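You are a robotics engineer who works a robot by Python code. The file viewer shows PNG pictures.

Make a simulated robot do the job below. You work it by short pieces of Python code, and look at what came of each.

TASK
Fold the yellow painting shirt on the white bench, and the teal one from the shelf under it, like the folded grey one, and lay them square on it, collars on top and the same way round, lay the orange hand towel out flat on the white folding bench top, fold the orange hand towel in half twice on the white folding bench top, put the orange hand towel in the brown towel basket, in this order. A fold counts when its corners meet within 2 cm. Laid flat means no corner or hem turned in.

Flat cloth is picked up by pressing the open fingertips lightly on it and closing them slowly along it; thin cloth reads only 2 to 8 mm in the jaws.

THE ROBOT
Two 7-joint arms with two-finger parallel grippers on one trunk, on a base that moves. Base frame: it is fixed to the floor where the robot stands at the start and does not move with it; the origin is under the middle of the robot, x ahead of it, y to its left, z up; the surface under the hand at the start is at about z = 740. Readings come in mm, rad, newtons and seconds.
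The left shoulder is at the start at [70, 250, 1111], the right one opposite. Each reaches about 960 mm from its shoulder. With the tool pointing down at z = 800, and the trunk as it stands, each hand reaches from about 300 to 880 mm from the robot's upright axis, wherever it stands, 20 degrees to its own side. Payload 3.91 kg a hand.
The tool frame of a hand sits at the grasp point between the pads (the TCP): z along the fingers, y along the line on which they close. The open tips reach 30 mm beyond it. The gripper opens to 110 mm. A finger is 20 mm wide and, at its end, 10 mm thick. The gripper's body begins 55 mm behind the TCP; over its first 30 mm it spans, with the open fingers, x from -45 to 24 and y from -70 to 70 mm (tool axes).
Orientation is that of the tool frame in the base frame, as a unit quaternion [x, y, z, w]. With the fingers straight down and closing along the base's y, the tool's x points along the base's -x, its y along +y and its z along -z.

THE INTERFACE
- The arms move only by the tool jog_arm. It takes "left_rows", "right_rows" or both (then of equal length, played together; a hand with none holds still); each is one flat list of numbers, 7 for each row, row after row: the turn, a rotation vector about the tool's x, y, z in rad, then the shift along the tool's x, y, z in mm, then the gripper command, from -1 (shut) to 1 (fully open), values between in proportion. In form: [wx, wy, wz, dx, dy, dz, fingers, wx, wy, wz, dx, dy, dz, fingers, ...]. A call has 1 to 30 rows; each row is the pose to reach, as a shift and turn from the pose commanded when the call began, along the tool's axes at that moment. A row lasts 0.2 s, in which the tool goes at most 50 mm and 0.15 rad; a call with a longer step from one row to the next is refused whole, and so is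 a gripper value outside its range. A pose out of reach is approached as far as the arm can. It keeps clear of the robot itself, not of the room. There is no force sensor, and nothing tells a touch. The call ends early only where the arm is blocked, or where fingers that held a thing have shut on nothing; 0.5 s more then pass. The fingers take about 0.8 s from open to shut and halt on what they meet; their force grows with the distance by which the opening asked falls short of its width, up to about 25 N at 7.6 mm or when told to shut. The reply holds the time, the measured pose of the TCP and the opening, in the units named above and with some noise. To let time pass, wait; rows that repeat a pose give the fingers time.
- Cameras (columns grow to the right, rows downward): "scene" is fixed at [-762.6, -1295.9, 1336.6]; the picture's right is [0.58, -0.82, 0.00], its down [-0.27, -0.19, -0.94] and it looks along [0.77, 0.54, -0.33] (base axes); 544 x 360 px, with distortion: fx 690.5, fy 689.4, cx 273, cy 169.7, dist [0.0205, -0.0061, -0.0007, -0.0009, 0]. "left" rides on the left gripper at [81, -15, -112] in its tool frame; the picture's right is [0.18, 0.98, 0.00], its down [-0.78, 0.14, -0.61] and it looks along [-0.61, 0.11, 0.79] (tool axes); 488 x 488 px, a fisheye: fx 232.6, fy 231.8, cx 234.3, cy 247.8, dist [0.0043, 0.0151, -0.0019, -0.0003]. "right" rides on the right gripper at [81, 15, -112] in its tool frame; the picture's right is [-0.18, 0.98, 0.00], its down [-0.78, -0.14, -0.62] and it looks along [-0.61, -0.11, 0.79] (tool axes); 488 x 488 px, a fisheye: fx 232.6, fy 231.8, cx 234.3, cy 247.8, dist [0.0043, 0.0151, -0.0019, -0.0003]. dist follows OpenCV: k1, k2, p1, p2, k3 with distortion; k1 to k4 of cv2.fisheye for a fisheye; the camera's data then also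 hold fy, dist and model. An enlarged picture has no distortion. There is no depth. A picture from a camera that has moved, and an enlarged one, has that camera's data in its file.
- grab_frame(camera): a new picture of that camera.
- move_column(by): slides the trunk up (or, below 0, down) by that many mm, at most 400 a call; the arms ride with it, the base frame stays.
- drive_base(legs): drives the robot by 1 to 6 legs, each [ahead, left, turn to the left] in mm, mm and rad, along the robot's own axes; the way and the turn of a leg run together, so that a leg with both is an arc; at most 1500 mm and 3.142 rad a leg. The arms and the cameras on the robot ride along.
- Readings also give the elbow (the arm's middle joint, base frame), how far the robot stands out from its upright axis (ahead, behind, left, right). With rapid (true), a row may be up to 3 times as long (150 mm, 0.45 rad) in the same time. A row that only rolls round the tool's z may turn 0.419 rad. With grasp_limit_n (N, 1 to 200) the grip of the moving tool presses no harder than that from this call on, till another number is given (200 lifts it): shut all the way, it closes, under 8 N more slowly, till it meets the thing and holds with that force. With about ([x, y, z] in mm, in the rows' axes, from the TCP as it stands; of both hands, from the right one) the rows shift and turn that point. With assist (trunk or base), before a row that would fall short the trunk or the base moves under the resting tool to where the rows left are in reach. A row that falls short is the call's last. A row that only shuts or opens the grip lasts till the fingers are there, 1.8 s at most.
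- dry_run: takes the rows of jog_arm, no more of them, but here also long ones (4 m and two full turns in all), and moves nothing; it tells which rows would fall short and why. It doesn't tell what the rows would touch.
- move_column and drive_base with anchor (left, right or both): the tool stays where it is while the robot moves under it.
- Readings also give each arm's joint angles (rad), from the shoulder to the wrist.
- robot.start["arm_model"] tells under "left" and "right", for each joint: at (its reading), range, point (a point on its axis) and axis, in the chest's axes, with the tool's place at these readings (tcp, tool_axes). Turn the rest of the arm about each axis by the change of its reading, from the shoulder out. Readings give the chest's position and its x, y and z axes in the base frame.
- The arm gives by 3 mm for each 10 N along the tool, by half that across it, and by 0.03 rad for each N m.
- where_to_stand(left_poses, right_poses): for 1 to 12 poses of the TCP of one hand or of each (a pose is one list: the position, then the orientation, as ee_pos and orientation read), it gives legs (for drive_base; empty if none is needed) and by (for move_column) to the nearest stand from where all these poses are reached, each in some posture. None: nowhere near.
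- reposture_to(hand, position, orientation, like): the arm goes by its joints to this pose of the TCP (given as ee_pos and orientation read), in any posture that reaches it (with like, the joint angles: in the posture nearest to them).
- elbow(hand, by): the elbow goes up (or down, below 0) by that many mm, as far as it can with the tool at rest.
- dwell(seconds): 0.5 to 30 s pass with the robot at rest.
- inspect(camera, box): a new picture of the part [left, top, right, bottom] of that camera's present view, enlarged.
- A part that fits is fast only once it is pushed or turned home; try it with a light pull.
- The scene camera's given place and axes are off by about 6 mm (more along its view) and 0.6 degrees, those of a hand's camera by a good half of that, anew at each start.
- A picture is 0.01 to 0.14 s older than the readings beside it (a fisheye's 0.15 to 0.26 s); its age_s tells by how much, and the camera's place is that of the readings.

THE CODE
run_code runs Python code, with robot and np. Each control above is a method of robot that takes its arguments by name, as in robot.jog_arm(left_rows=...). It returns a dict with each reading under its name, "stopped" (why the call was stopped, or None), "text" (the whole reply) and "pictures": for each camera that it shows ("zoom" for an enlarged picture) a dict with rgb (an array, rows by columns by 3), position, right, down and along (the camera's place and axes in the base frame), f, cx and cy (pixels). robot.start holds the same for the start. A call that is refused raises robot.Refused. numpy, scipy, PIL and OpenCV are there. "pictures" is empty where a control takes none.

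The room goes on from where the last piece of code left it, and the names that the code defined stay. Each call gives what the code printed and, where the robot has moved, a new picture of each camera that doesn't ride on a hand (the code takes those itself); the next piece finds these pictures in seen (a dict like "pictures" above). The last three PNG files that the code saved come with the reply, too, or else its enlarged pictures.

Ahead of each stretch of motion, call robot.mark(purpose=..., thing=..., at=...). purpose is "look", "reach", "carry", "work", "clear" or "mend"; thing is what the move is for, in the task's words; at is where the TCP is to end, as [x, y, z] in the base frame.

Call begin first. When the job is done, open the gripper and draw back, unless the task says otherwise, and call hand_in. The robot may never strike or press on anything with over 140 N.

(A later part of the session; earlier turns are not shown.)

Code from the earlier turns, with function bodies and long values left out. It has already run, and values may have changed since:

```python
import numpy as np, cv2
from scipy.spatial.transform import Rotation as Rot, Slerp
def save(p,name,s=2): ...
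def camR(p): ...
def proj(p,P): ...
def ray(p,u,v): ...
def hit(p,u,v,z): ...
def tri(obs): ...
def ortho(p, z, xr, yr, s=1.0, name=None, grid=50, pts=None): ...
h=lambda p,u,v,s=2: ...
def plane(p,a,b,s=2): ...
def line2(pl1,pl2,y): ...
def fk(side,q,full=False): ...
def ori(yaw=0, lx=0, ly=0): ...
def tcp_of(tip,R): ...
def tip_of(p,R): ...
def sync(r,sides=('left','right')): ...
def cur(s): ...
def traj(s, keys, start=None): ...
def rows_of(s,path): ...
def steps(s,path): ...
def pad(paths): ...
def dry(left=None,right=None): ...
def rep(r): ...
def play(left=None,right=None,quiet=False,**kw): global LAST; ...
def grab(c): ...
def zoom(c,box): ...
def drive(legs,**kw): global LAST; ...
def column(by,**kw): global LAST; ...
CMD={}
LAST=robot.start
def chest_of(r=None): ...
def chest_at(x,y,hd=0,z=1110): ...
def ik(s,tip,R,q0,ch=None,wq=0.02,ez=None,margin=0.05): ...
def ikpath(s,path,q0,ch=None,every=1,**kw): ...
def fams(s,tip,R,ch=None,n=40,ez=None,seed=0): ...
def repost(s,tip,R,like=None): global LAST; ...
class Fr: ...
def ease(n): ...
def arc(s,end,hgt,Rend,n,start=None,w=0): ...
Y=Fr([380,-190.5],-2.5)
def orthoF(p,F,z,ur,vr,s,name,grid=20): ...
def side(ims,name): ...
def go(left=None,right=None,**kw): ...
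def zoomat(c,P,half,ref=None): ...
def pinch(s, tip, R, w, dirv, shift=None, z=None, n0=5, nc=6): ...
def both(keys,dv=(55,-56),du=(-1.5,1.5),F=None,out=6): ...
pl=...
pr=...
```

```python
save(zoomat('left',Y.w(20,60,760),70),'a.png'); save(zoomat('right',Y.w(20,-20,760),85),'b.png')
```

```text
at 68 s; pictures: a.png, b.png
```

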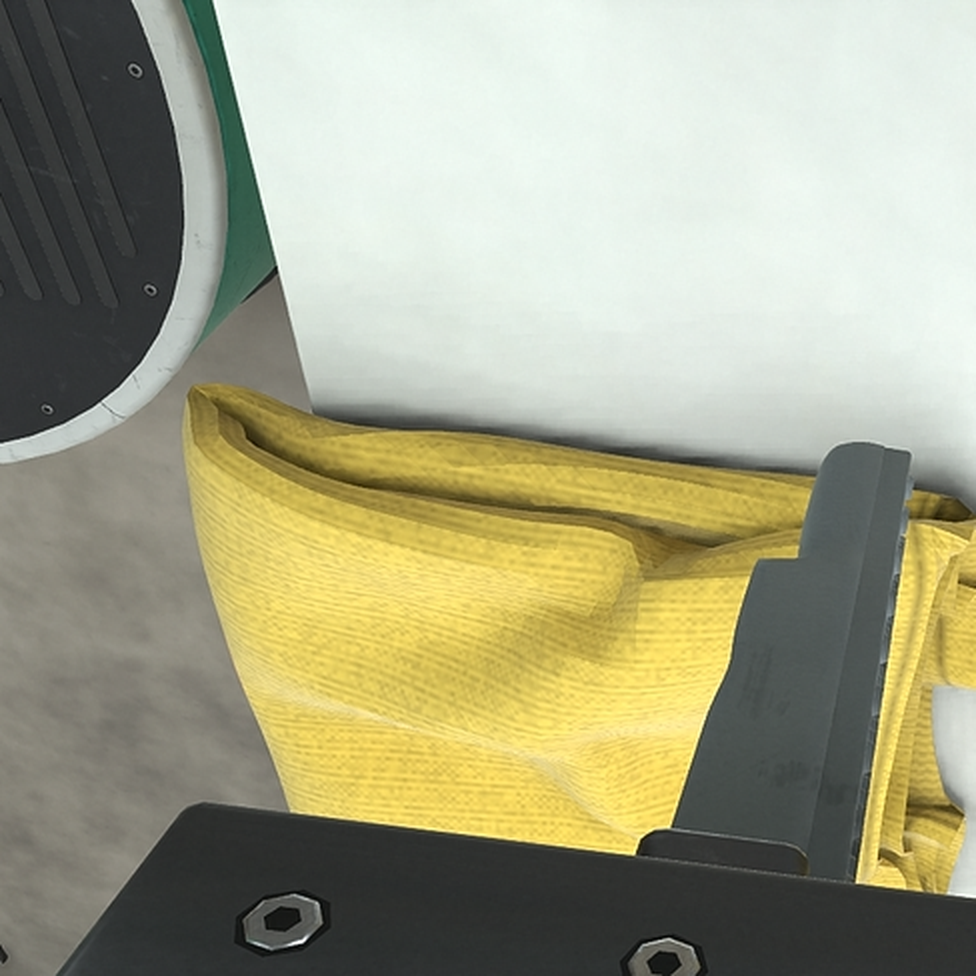

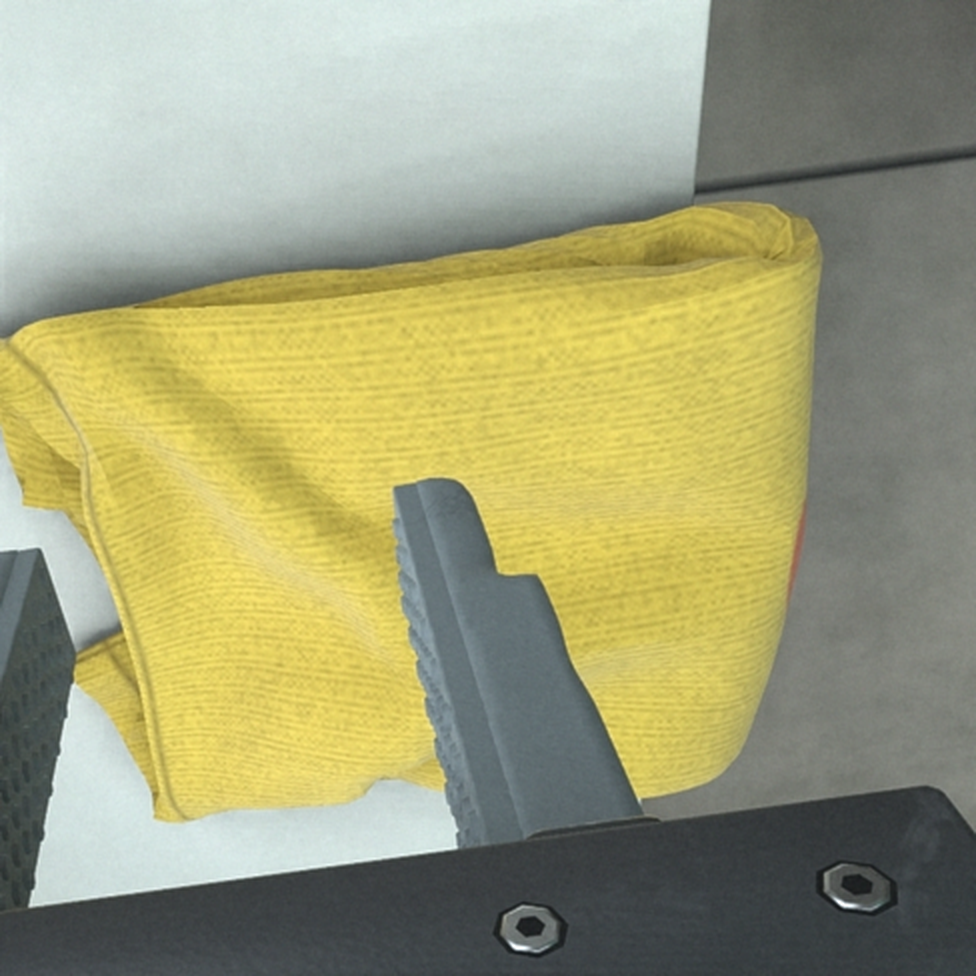

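```python
robot.mark(purpose='work',thing='yellow painting shirt',at=list(Y.w(-36,0,785)))
pr=traj('right',[(7,Y.w(-110,-130,850),ori(87.5,-35,0),62),(6,Y.w(-150,-150,800),ori(87.5,-52,0),62)])
pl=traj('left',[(6,Y.w(50,90,850),ori(-47,0,3),60),(6,Y.w(0,-2,795),ori(-2.5),92),(3,Y.w(-4,-2,755),None,None),(5,Y.w(-36,-2,754.5),None,None),(3,Y.w(-30,5,800),None,None),(6,Y.w(60,170,870),ori(-30,0,0),60)])
if go(pl,pr):
    L9=grab('left'); R9=grab('right'); S9=zoom('scene',[110,120,270,220]); save(S9,'s.png'); save(R9,'r.png')
    side([orthoF(p,Y,752,(-110,170),(-140,140),2,None) for p in (L9,R9)],'o.png')
```

```text
rows 29 {'left': [47.007, 0.133], 'right': [32.661, 0.063]}
every row is in reach
left tip [446.7 -22.4 870.6] err [-0.7  0.9  0.6] rot err 0.005 w 59.4 q [ 1.48  0.63 -1.45  1.45  1.49 -1.62  0.29] elb [ 173.  231. 1077.]
right tip [ 223.2 -333.4  799.9] err [-0.4  0.4 -0.1] rot err 0.007 w 60.9 q [ 1.4   0.48 -2.06  2.43  0.23 -1.78  0.53] elb [ 195. -660. 1035.]
t 74.7 base [-228.2, -239.6, -0.005] chest [-225.6, -238.7, 1105.4] stopped None
at 75 s; pictures: scene, s.png, r.png, o.png
```

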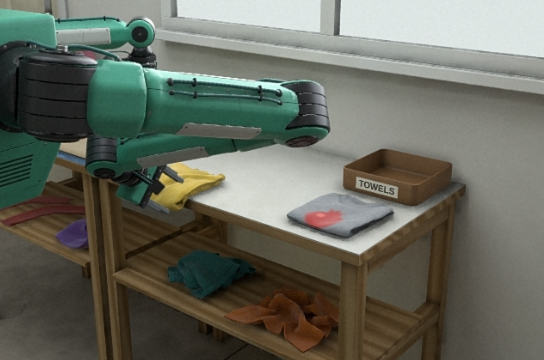

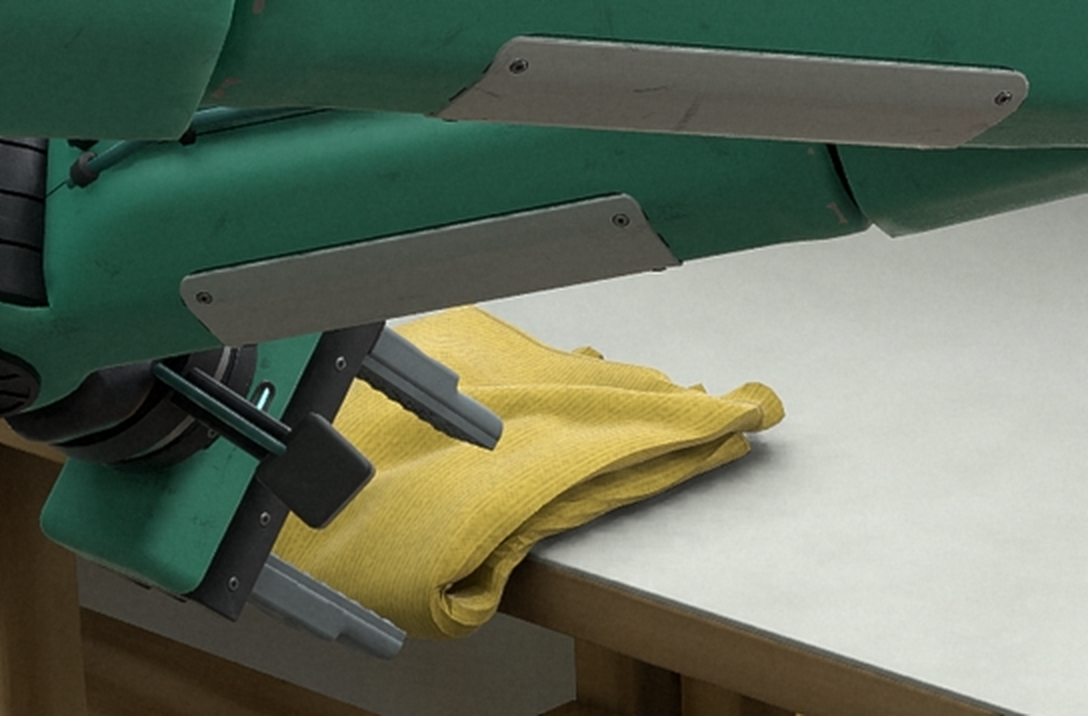

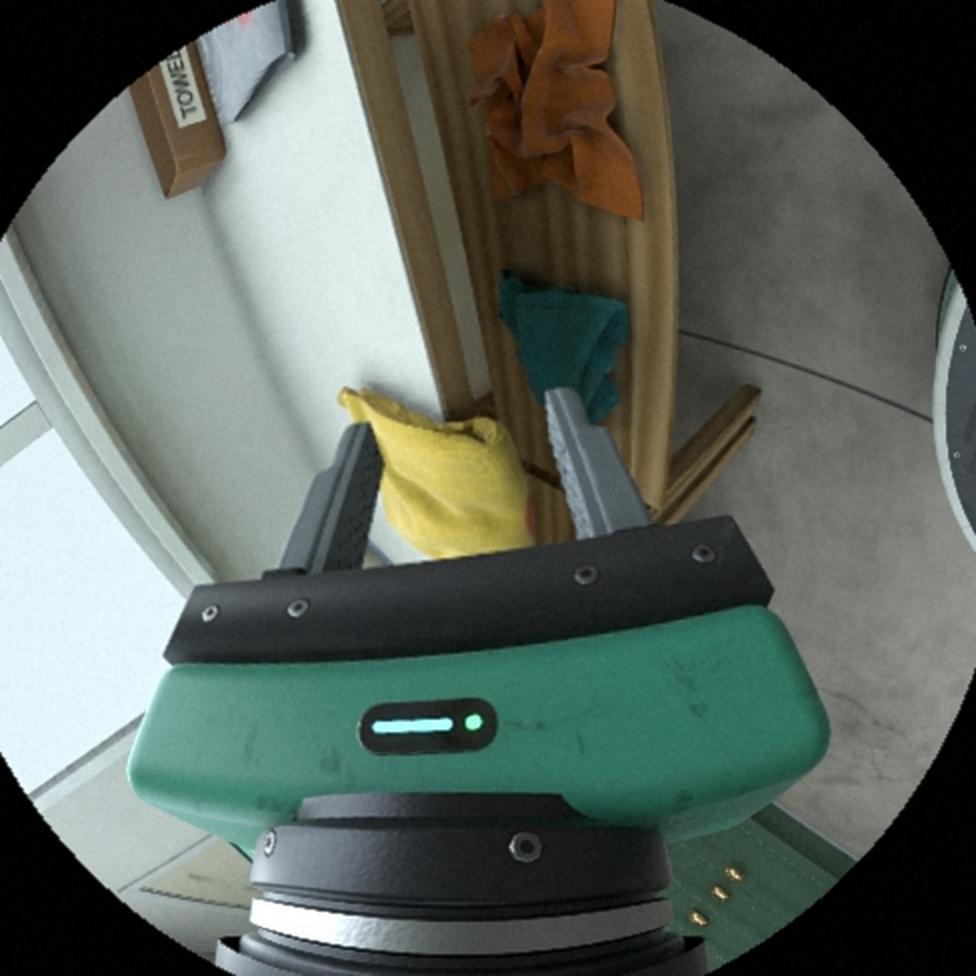

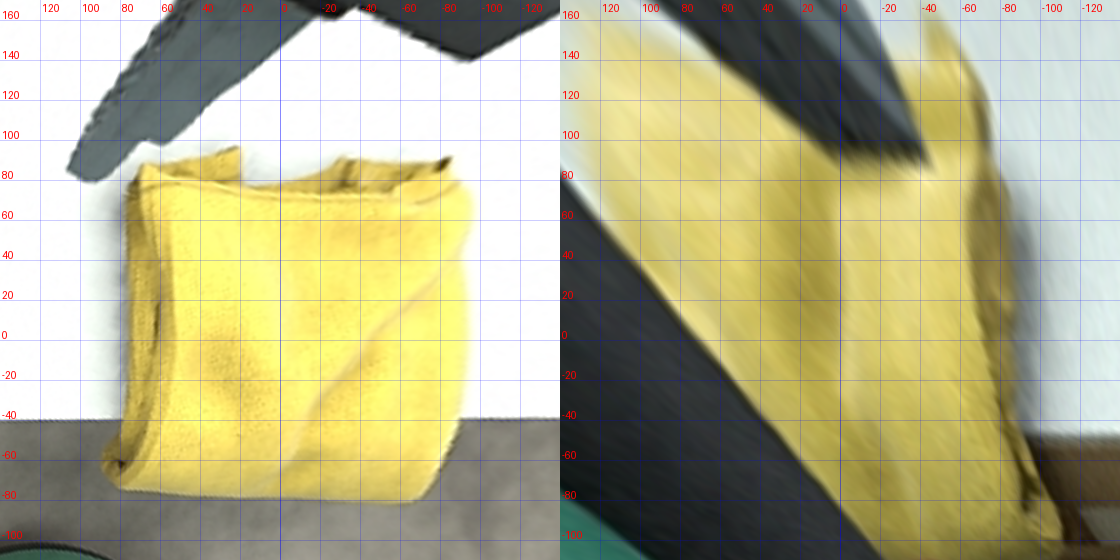

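```python
def hitv(p,u,v,F,vv):
    r=ray(p,u,v); o=np.array(p['position'],float); n=np.r_[F.M[:,1],0]; t=(vv-(n[:2]@(o[:2]-F.o)))/(n@r); X=o+t*r; return np.r_[F.uv(X),X[2]]
Rz=zoomat('right',Y.w(-50,-60,745),60); save(Rz,'a.png')
for nm,px in dict(edge=(530,548),loopc=(455,598),bottom=(450,640),front=(428,600),top=(500,520),top2=(600,452),sh=(748,445),hemf=(760,412),flap=(783,405)).items():
    print(nm,hitv(*h(S9,*px),Y,-92).round())
for nm,px in dict(edge=(443,418),loopc=(478,432),front=(500,440),top=(440,440)).items():
    print(nm,hitv(*h(R9,*px),Y,-82).round())
```

```text
edge [-40. -92. 741.]
loopc [-76. -92. 734.]
bottom [-79. -92. 720.]
front [-89. -92. 738.]
top [-54. -92. 755.]
top2 [ -5. -92. 765.]
sh [ 71. -92. 745.]
hemf [ 77. -92. 756.]
flap [ 90. -92. 755.]
edge [-27. -82. 742.]
loopc [-61. -82. 739.]
front [-80. -82. 737.]
top [-48. -82. 759.]
at 75 s; pictures: a.png
```

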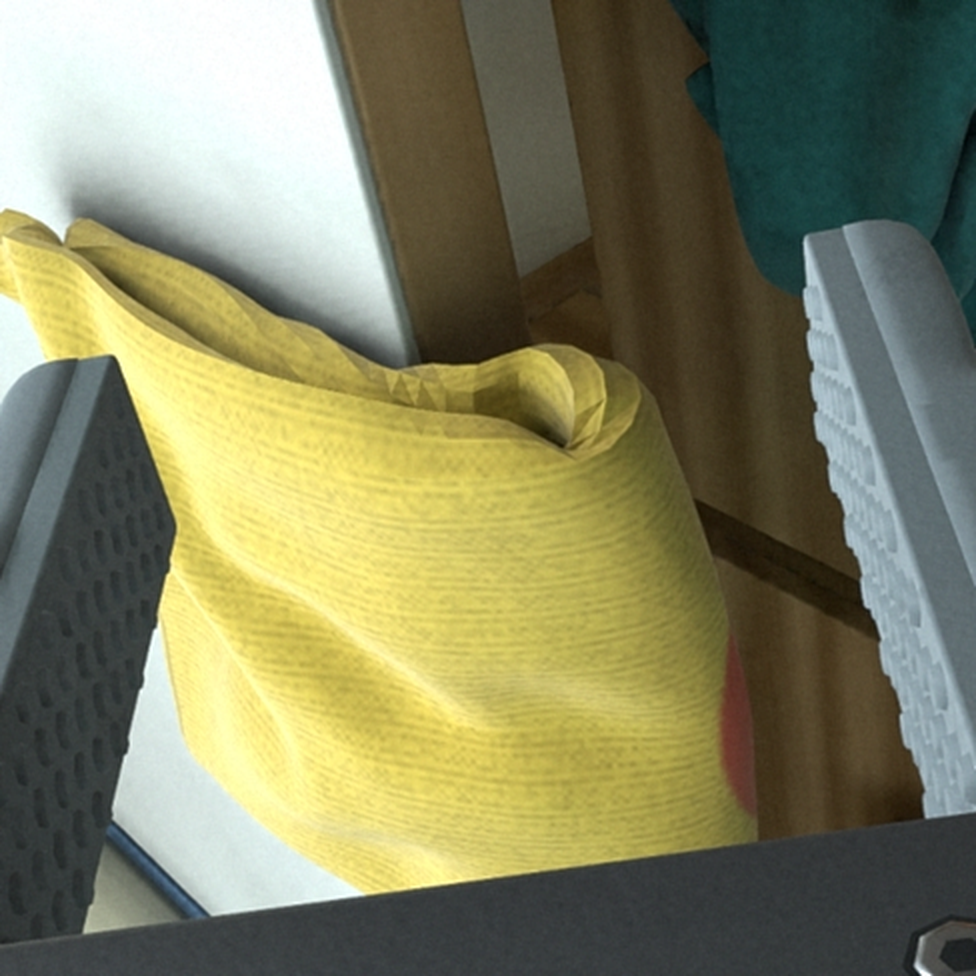

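```python
RG=ori(87.5,-65,2.8)
zt=RG.apply([0,0,1]); print(zt,RG.apply([0,1,0]))
T=Y.w(-41,-3,750)
robot.mark(purpose='reach',thing='yellow painting shirt',at=list(tcp_of(T,RG)))
pr=traj('right',[(7,T-zt*70,RG,96),(5,T,None,96)])
if go(None,pr):
    save(grab('right'),'r.png'); save(zoom('scene',[110,130,270,230]),'s.png')
```

```text
[ 0.90591179 -0.03902389 -0.42166452] [-0.42124868  0.01872956 -0.90675176]
rows 12 {'right': [32.339, 0.033]}
every row is in reach
left tip [447.  -22.  870.4] err [-0.4  1.3  0.4] rot err 0.006 w 59.4 q [ 1.47  0.63 -1.45  1.45  1.48 -1.62  0.29] elb [ 173.  231. 1078.]
right tip [ 338.8 -190.7  750.3] err [-0.1  1.   0.3] rot err 0.003 w 95.7 q [ 1.31  0.09 -2.06  1.83  0.13 -1.7   0.52] elb [ 224. -509.  997.]
t 77.3 base [-228.2, -239.6, -0.005] chest [-225.5, -238.0, 1108.0] stopped None
at 77 s; pictures: scene, r.png, s.png
```

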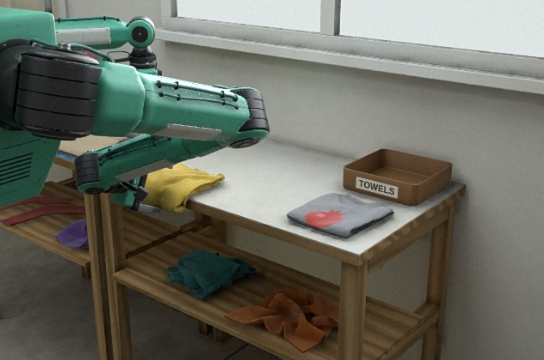

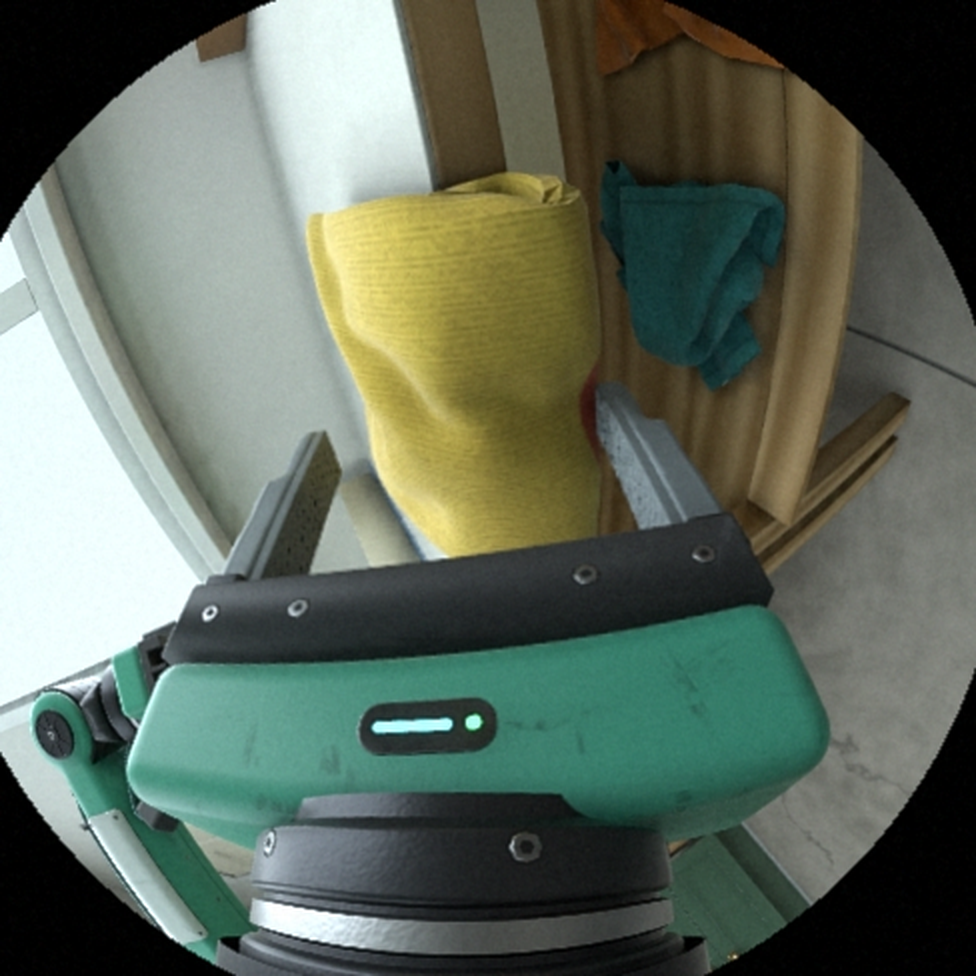

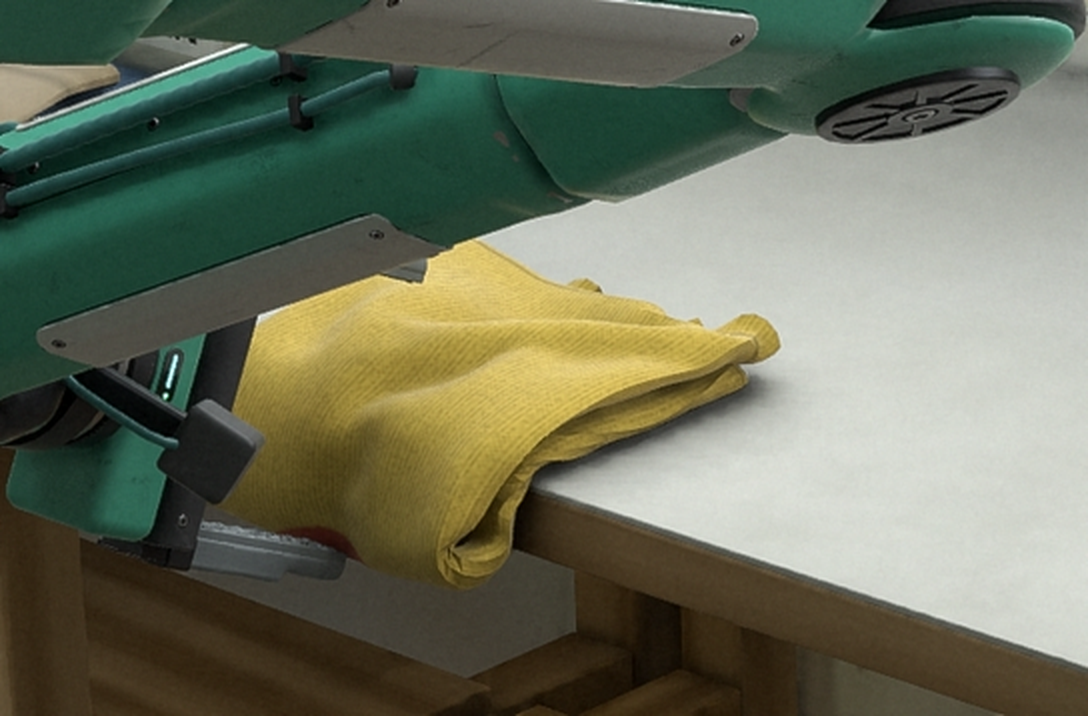

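```python
def lowf(u,z,pitch,w,v=-3,F=None,yaw=87.5):
    F=F or Y; a=np.radians(pitch); R=Rot.from_euler('z',F.deg,degrees=True)*ori(yaw-F.deg,-(90-pitch),0)
    return F.w(u+w/2*np.sin(a),v,z+w/2*np.cos(a)),R,w
robot.mark(purpose='reach',thing='yellow painting shirt',at=list(Y.w(-70,-3,762)))
pr=traj('right',[(3,*lowf(-62,695,6,96)),(2,*lowf(-44,695,2,96)),(3,*lowf(-48,716,2,80)),(3,*lowf(-50,736,6,56))])
if go(None,pr):
    save(grab('right'),'r.png'); save(zoom('scene',[110,130,270,230]),'s.png')
```

```text
rows 11 {'right': [10.872, 0.11]}
every row is in reach
left tip [446.9 -21.9 870.4] err [-0.5  1.4  0.4] rot err 0.006 w 59.4 q [ 1.47  0.63 -1.46  1.45  1.48 -1.62  0.29] elb [ 173.  231. 1078.]
right tip [ 332.1 -190.1  764.2] err [-0.7  1.3  0.4] rot err 0.004 w 55.8 q [ 1.12  0.1  -2.03  1.76 -0.35 -1.86  0.4 ] elb [ 195. -514.  927.]
t 79.9 base [-228.2, -239.6, -0.005] chest [-225.7, -238.0, 1108.5] stopped None
at 80 s; pictures: scene, r.png, s.png
```

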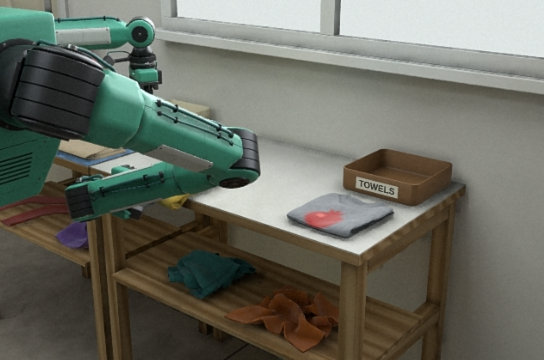

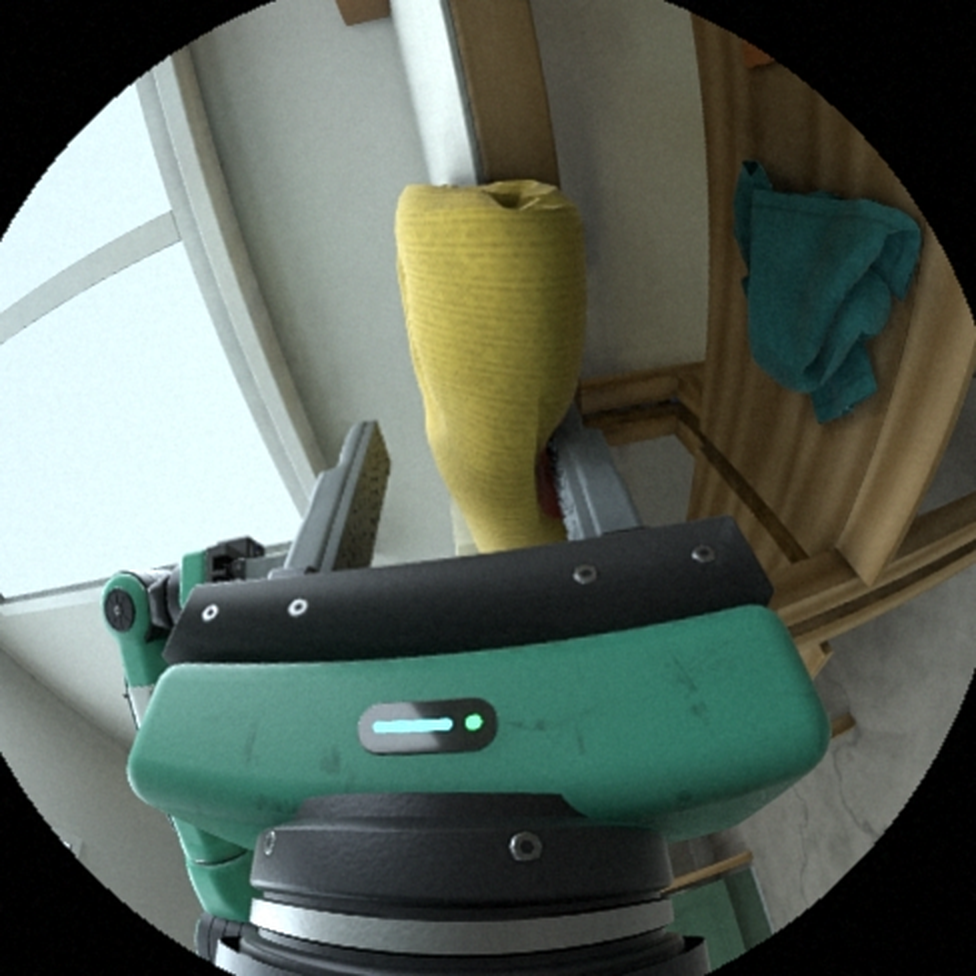

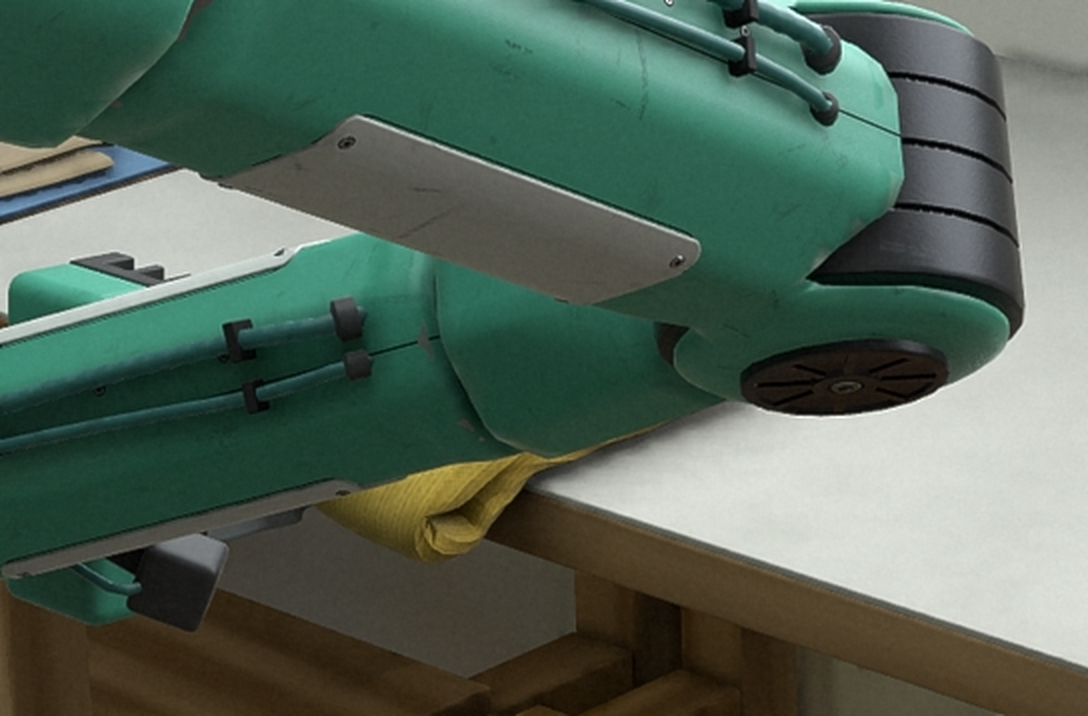

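```python
robot.mark(purpose='carry',thing='yellow painting shirt',at=list(Y.w(20,-3,975)))
pr=traj('right',[(3,*lowf(-44,746,20,34)),(3,*lowf(-43,748,26,10)),(1,*lowf(-41,752,26,0)),(1,None,None,0)])
r=go(None,pr)
if r and r['right_grip_width']>2:
    pr=traj('right',[(4,Y.w(-32,-3,805),ori(87.5,-50,2),0),(5,Y.w(0,-3,885),ori(87.5,-28,1),0),(5,Y.w(25,-15,945),ori(87.5,-10,0),0)])
    if go(None,pr):
        save(grab('right'),'r.png'); save(grab('left'),'l.png'); save(zoom('scene',[110,80,290,220]),'s.png')
```

```text
rows 8 {'right': [5.123, 0.081]}
every row is in reach
left tip [446.9 -22.  870.5] err [-0.5  1.3  0.5] rot err 0.006 w 59.4 q [ 1.47  0.63 -1.46  1.45  1.48 -1.62  0.29] elb [ 173.  231. 1079.]
right tip [ 337.9 -190.4  752.6] err [-1.   1.3  0.6] rot err 0.002 w 9.6 q [ 1.13  0.17 -1.86  1.84 -0.03 -1.71  0.3 ] elb [ 196. -538.  935.]
t 82.3 base [-228.2, -239.6, -0.005] chest [-225.7, -238.1, 1109.3] stopped None
rows 14 {'right': [20.523, 0.077]}
every row is in reach
left tip [446.9 -22.1 870.5] err [-0.5  1.2  0.5] rot err 0.006 w 59.4 q [ 1.47  0.63 -1.45  1.45  1.48 -1.62  0.29] elb [ 173.  231. 1078.]
right tip [ 403.8 -204.7  945.6] err [-0.5  1.8  0.6] rot err 0.004 w 9.3 q [ 1.44  0.17 -1.24  1.48  1.23 -1.8  -0.31] elb [ 234. -539. 1062.]
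t 85.6 base [-228.2, -239.6, -0.005] chest [-225.2, -238.1, 1108.0] stopped None
at 87 s; pictures: scene, r.png, l.png, s.png
```

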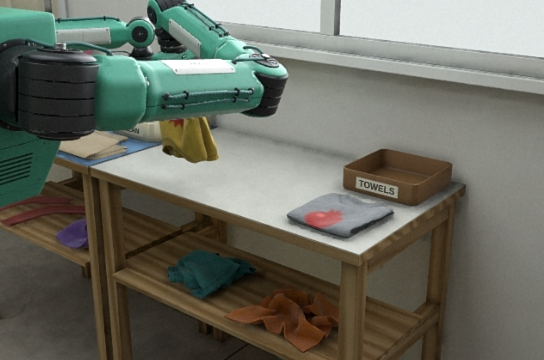

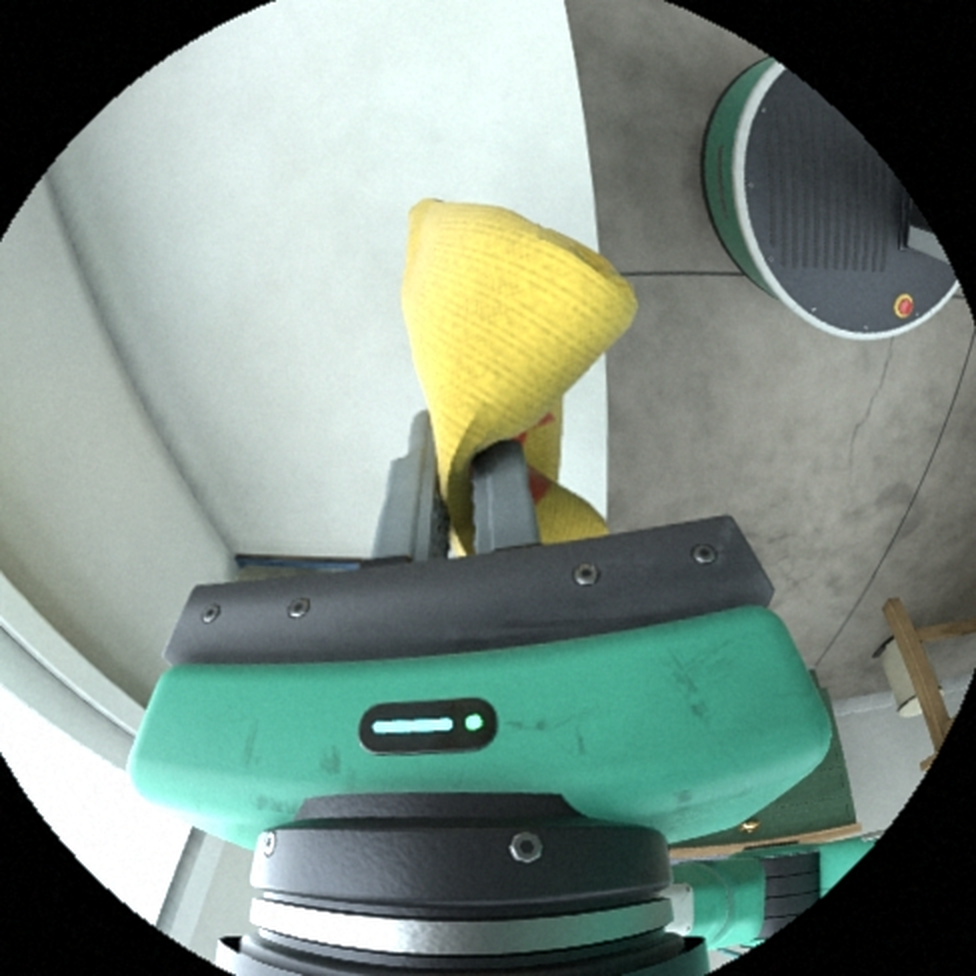

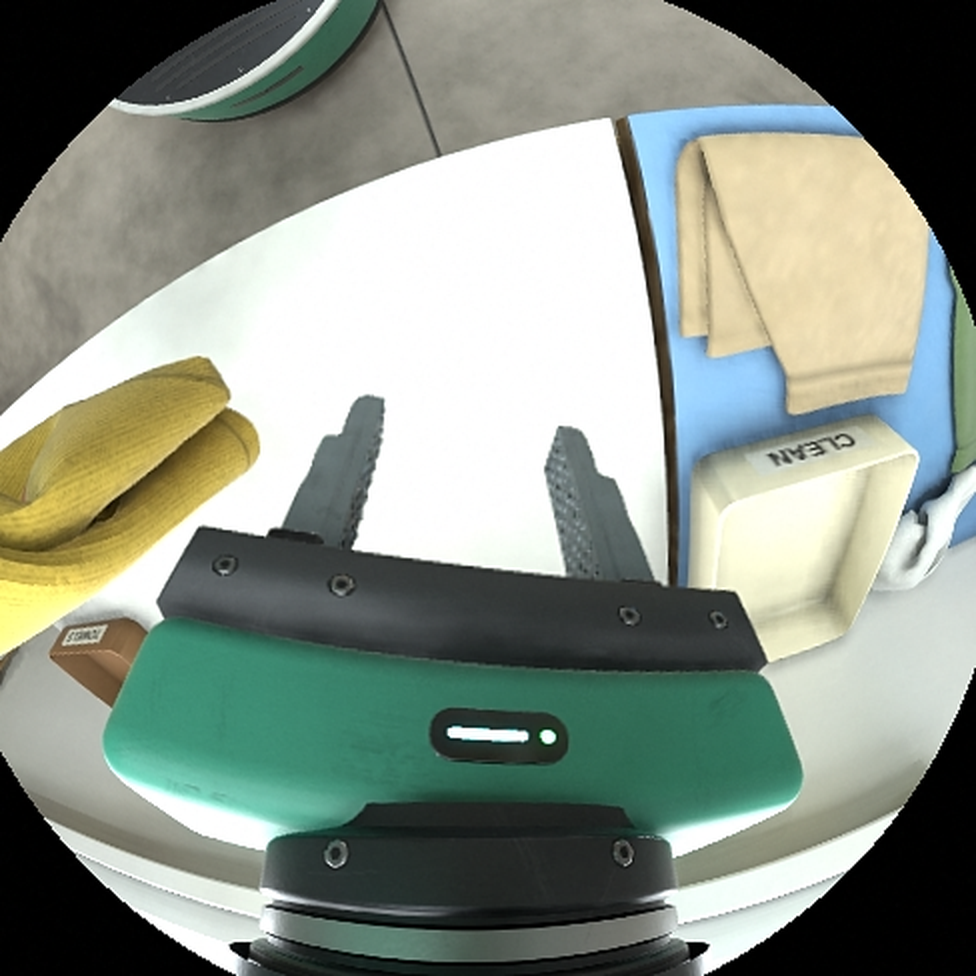

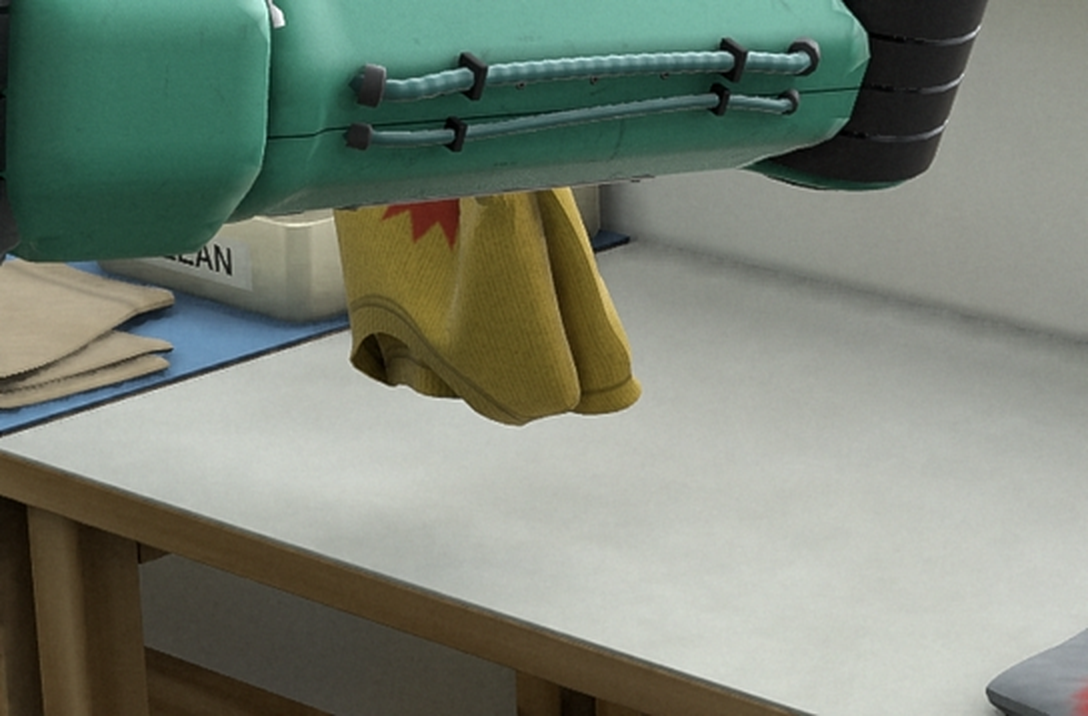

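```python
G=Fr([356,-607],-3.5)   # middle of the grey shirt's folded end
def oriF(F,yaw,lx=0,ly=0): return Rot.from_euler('z',F.deg,degrees=True)*ori(yaw,lx,ly)
robot.mark(purpose='carry',thing='yellow painting shirt',at=list(G.w(120,0,965)))
pr=traj('right',[(8,[420,-340,948],oriF(G,31,-6),0),(8,[445,-480,948],oriF(G,-30,-10),0),(9,G.w(125,0,938),oriF(G,-90,-25),0)])
ikpath('right',pr,LAST['right_joint angles'],every=6)
pr2=traj('right',[(5,G.w(90,0,880),oriF(G,-90,-45),0),(6,G.w(38,0,785),oriF(G,-90,-68),0)],start=pr[-1])
dry(None,pr+pr2)
```

```text
0 [ 405. -210.  945.] [ 1.43  0.18 -1.23  1.47  1.23 -1.81 -0.2 ] e 0.0 0.000 elb [ 235. -539. 1058.] wr [ 368. -209. 1162.]
6 [ 417. -321.  948.] [ 1.36  0.37 -1.1   1.55  1.24 -1.89  0.43] e 0.0 0.000 elb [ 213. -616. 1037.] wr [ 393. -319. 1166.]
12 [ 435. -429.  948.] [ 1.28  0.56 -0.98  1.6   1.18 -1.9   1.04] e 0.0 0.000 elb [ 177. -684. 1018.] wr [ 402. -429. 1166.]
18 [ 459. -536.  945.] [ 1.17  0.72 -0.83  1.6   1.1  -1.81  1.57] e 0.0 0.000 elb [ 132. -739. 1001.] wr [ 402. -540. 1158.]
24 [ 481. -615.  938.] [ 1.04  0.81 -0.69  1.62  0.95 -1.66  2.12] e 0.0 0.000 elb [  93. -769.  979.] wr [ 388. -609. 1137.]
rows 36 {'right': [25.927, 0.133]}
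right hand would fall short: row 21, 22, 23, 24, 25 (row 21: joint 7 at its end (1 is at the shoulder); short by 0.0 mm and 0.89 rad; another posture of the arm reaches the last pose; with assist the robot looks for a place from which the rows are in reach)
at 87 s; pictures: scene
```

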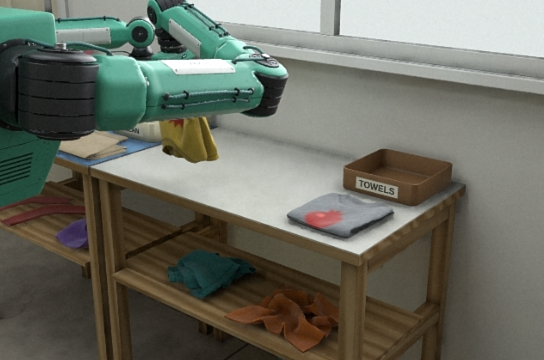

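```python
for tip,R in (pr[-1][:2],pr2[4][:2],pr2[-1][:2]):
    q=[1.04,0.81,-0.69,1.62,0.95,-1.66,2.12]
    for ez in (850,920,1000,1080,1160):
        q,e,er,pts=ik('right',tip,R,q,ez=ez,wq=0.003); print(ez,q.round(2),round(e,1),round(er,2),pts[3].round())
    print()
dry(None,pr)
```

```text
850 [ 0.84  0.43 -0.13  1.62  0.46 -1.96  1.77] 0.0 0.0 [ 125. -653.  880.]
920 [ 0.9   0.63 -0.37  1.62  0.72 -1.84  1.96] 0.0 0.0 [ 108. -716.  919.]
1000 [ 1.1   0.86 -0.8   1.62  1.01 -1.61  2.15] 0.0 0.0 [  90. -780.  999.]
1080 [ 1.42  0.97 -1.28  1.62  1.22 -1.39  2.26] 0.0 0.0 [  80. -806. 1079.]
1160 [ 1.8   0.98 -1.82  1.62  1.4  -1.17  2.32] 0.0 0.0 [  75. -807. 1159.]

850 [ 0.5   0.71 -0.25  1.94  0.53 -1.44  2.05] 0.0 0.0 [   3. -744.  849.]
920 [ 0.63  0.93 -0.53  1.94  0.65 -1.3   2.26] 0.0 0.0 [  -0. -801.  919.]
1000 [ 0.92  1.1  -0.96  1.94  0.73 -1.14  2.46] 0.0 0.0 [   4. -835.  999.]
1080 [ 1.4   1.16 -1.55  1.94  0.78 -0.99  2.65] 0.0 0.0 [  14. -846. 1079.]
1160 [ 1.88  1.1  -2.16  1.94  0.79 -0.83  2.86] 0.0 0.0 [  30. -836. 1159.]

850 [ 0.06  0.88 -0.37  2.04 -0.08 -0.79  2.59] 0.0 0.0 [-126. -790.  850.]
920 [ 0.27  1.08 -0.71  2.04 -0.18 -0.82  2.93] 0.0 0.0 [ -91. -832.  920.]
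1000 [ 0.3   1.09 -0.75  2.04 -0.19 -0.83  2.95] 0.1 0.0 [ -88. -835.  926.]
1080 [ 0.3   1.09 -0.75  2.04 -0.19 -0.83  2.95] 0.1 0.0 [ -87. -835.  926.]
1160 [ 0.3   1.09 -0.75  2.04 -0.18 -0.83  2.95] 0.2 0.0 [ -87. -835.  927.]

rows 25 {'right': [22.392, 0.133]}
right hand would fall short: row 25 (row 25: joint 7 at its end (1 is at the shoulder); short by 0.0 mm and 0.89 rad; another posture of the arm reaches the last pose; with assist the robot looks for a place from which the rows are in reach)
at 87 s; pictures: scene
```

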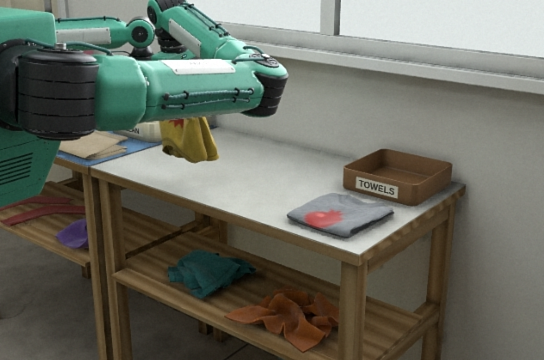

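```python
def rows_of(s,path):
    p0,R0_,_=CMD[s]; out=[]; prev=np.zeros(3)
    for tip,R,w in path:
        rv=(R0_.inv()*R).as_rotvec(); a=np.linalg.norm(rv)
        if a>1e-6:
            alt=rv*(1-2*np.pi/a)
            if np.linalg.norm(alt-prev)<np.linalg.norm(rv-prev): rv=alt
        prev=rv
        out+=list(rv)+list(R0_.inv().apply(tcp_of(tip,R)-p0))+[float(np.clip(w/55-1,-1,1))]
    return [float(x) for x in out]
for ln in (-68,-60):
    pr2=traj('right',[(5,G.w(90,0,880),oriF(G,-90,-45),0),(6,G.w(38,0,785),oriF(G,-90,ln),0)],start=pr[-1])
    dry(None,pr+pr2)
```

```text
rows 36 {'right': [25.927, 0.133]}
every row is in reach
rows 36 {'right': [25.223, 0.133]}
every row is in reach
at 87 s; pictures: scene
```

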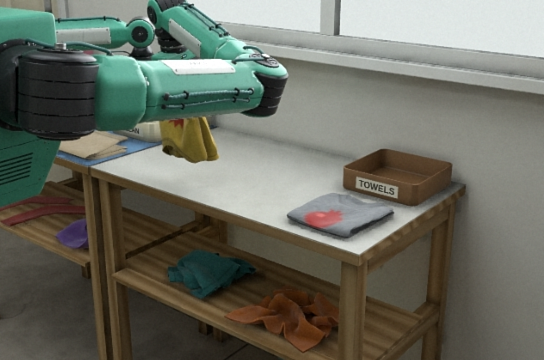

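```python
if play(None,pr):
    R10=grab('right'); save(R10,'r.png'); S10=zoom('scene',[250,90,430,250]); save(S10,'s.png'); save(grab('left'),'l.png',1.5)
```

```text
left tip [446.8 -23.3 870.7] err [-0.6 -0.   0.7] rot err 0.006 w 59.4 q [ 1.47  0.63 -1.46  1.45  1.48 -1.62  0.29] elb [ 173.  231. 1078.]
right tip [ 480.4 -613.5  938.7] err [-0.3  1.1  0.7] rot err 0.005 w 8.7 q [ 1.2   0.91 -0.94  1.64  1.08 -1.54  2.2 ] elb [  84. -795. 1025.]
t 93.3 base [-228.2, -239.6, -0.005] chest [-225.3, -239.8, 1108.8] stopped None
at 95 s; pictures: scene, r.png, s.png, l.png
```

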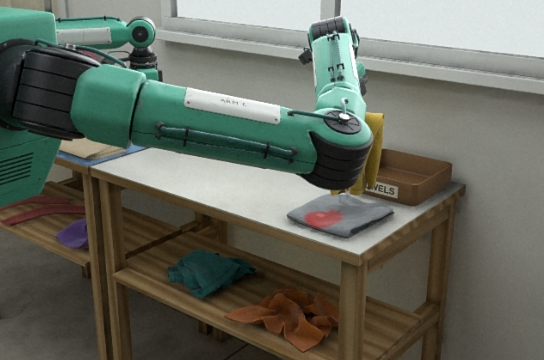

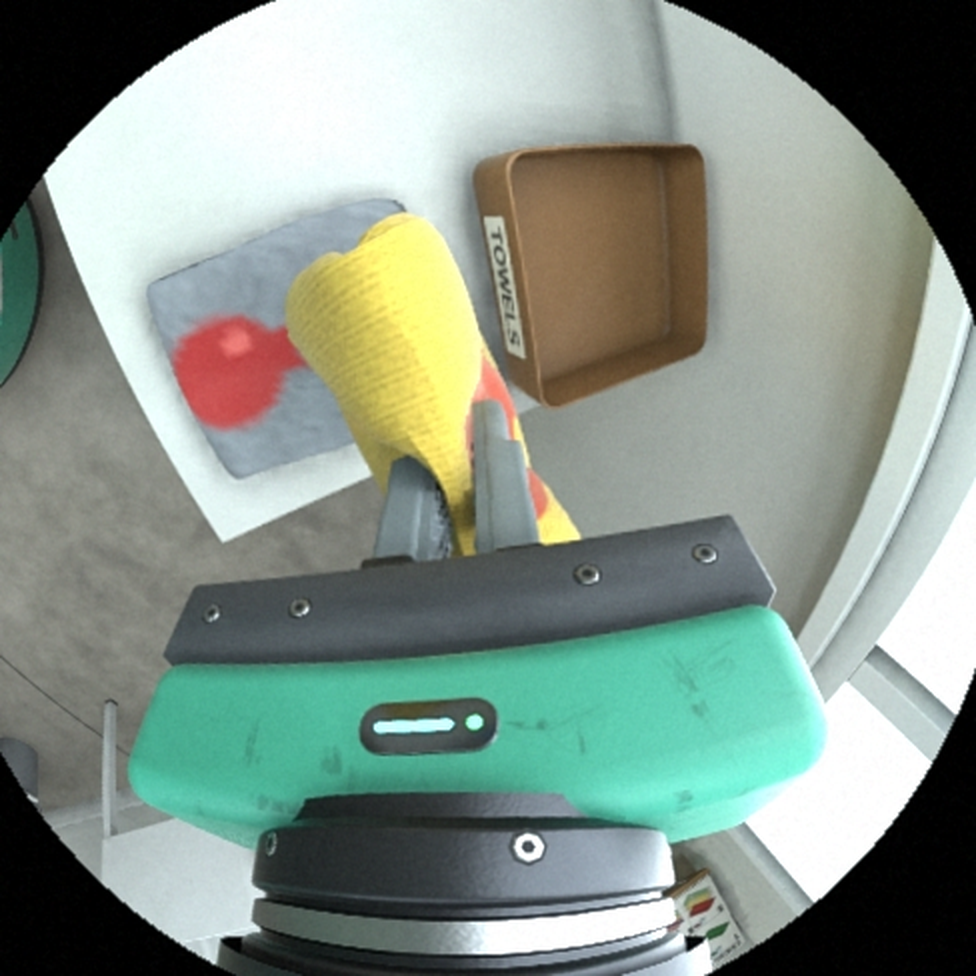

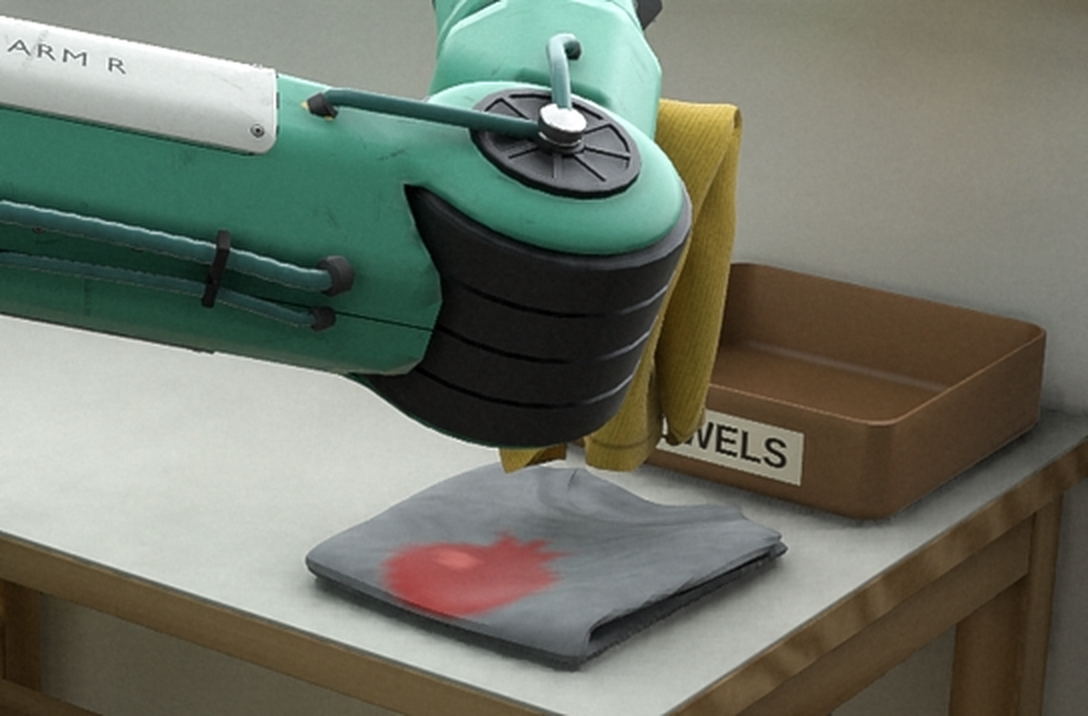

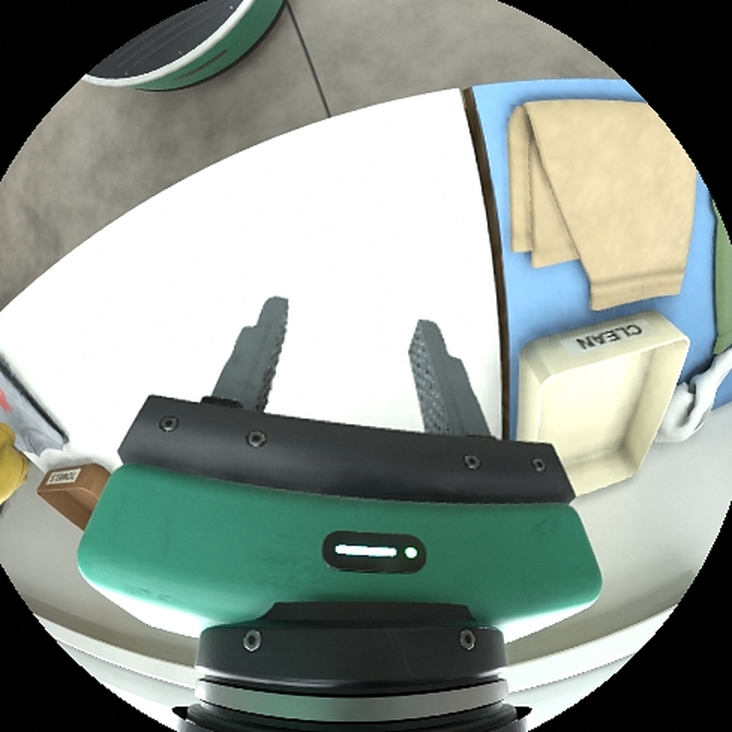

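```python
Lz=zoom('left',[0,230,90,360]); save(Lz,'a.png',2)
side([orthoF(R10,G,z,(-50,260),(-140,140),2,None) for z in (757,)],'o.png')
for px in ((505,470),(625,470),(690,442),(740,108)):
    print([np.round(hitv(*h(S10,*px),G,v)).tolist() for v in (70,0,-70)])
```

```text
[[172.0, 70.0, 746.0], [67.0, 0.0, 796.0], [-39.0, -70.0, 846.0]]
[[291.0, 70.0, 709.0], [176.0, -0.0, 762.0], [60.0, -70.0, 815.0]]
[[361.0, 70.0, 704.0], [239.0, -0.0, 758.0], [117.0, -70.0, 812.0]]
[[397.0, 70.0, 893.0], [272.0, -0.0, 930.0], [147.0, -70.0, 968.0]]
at 98 s; pictures: a.png, o.png
```

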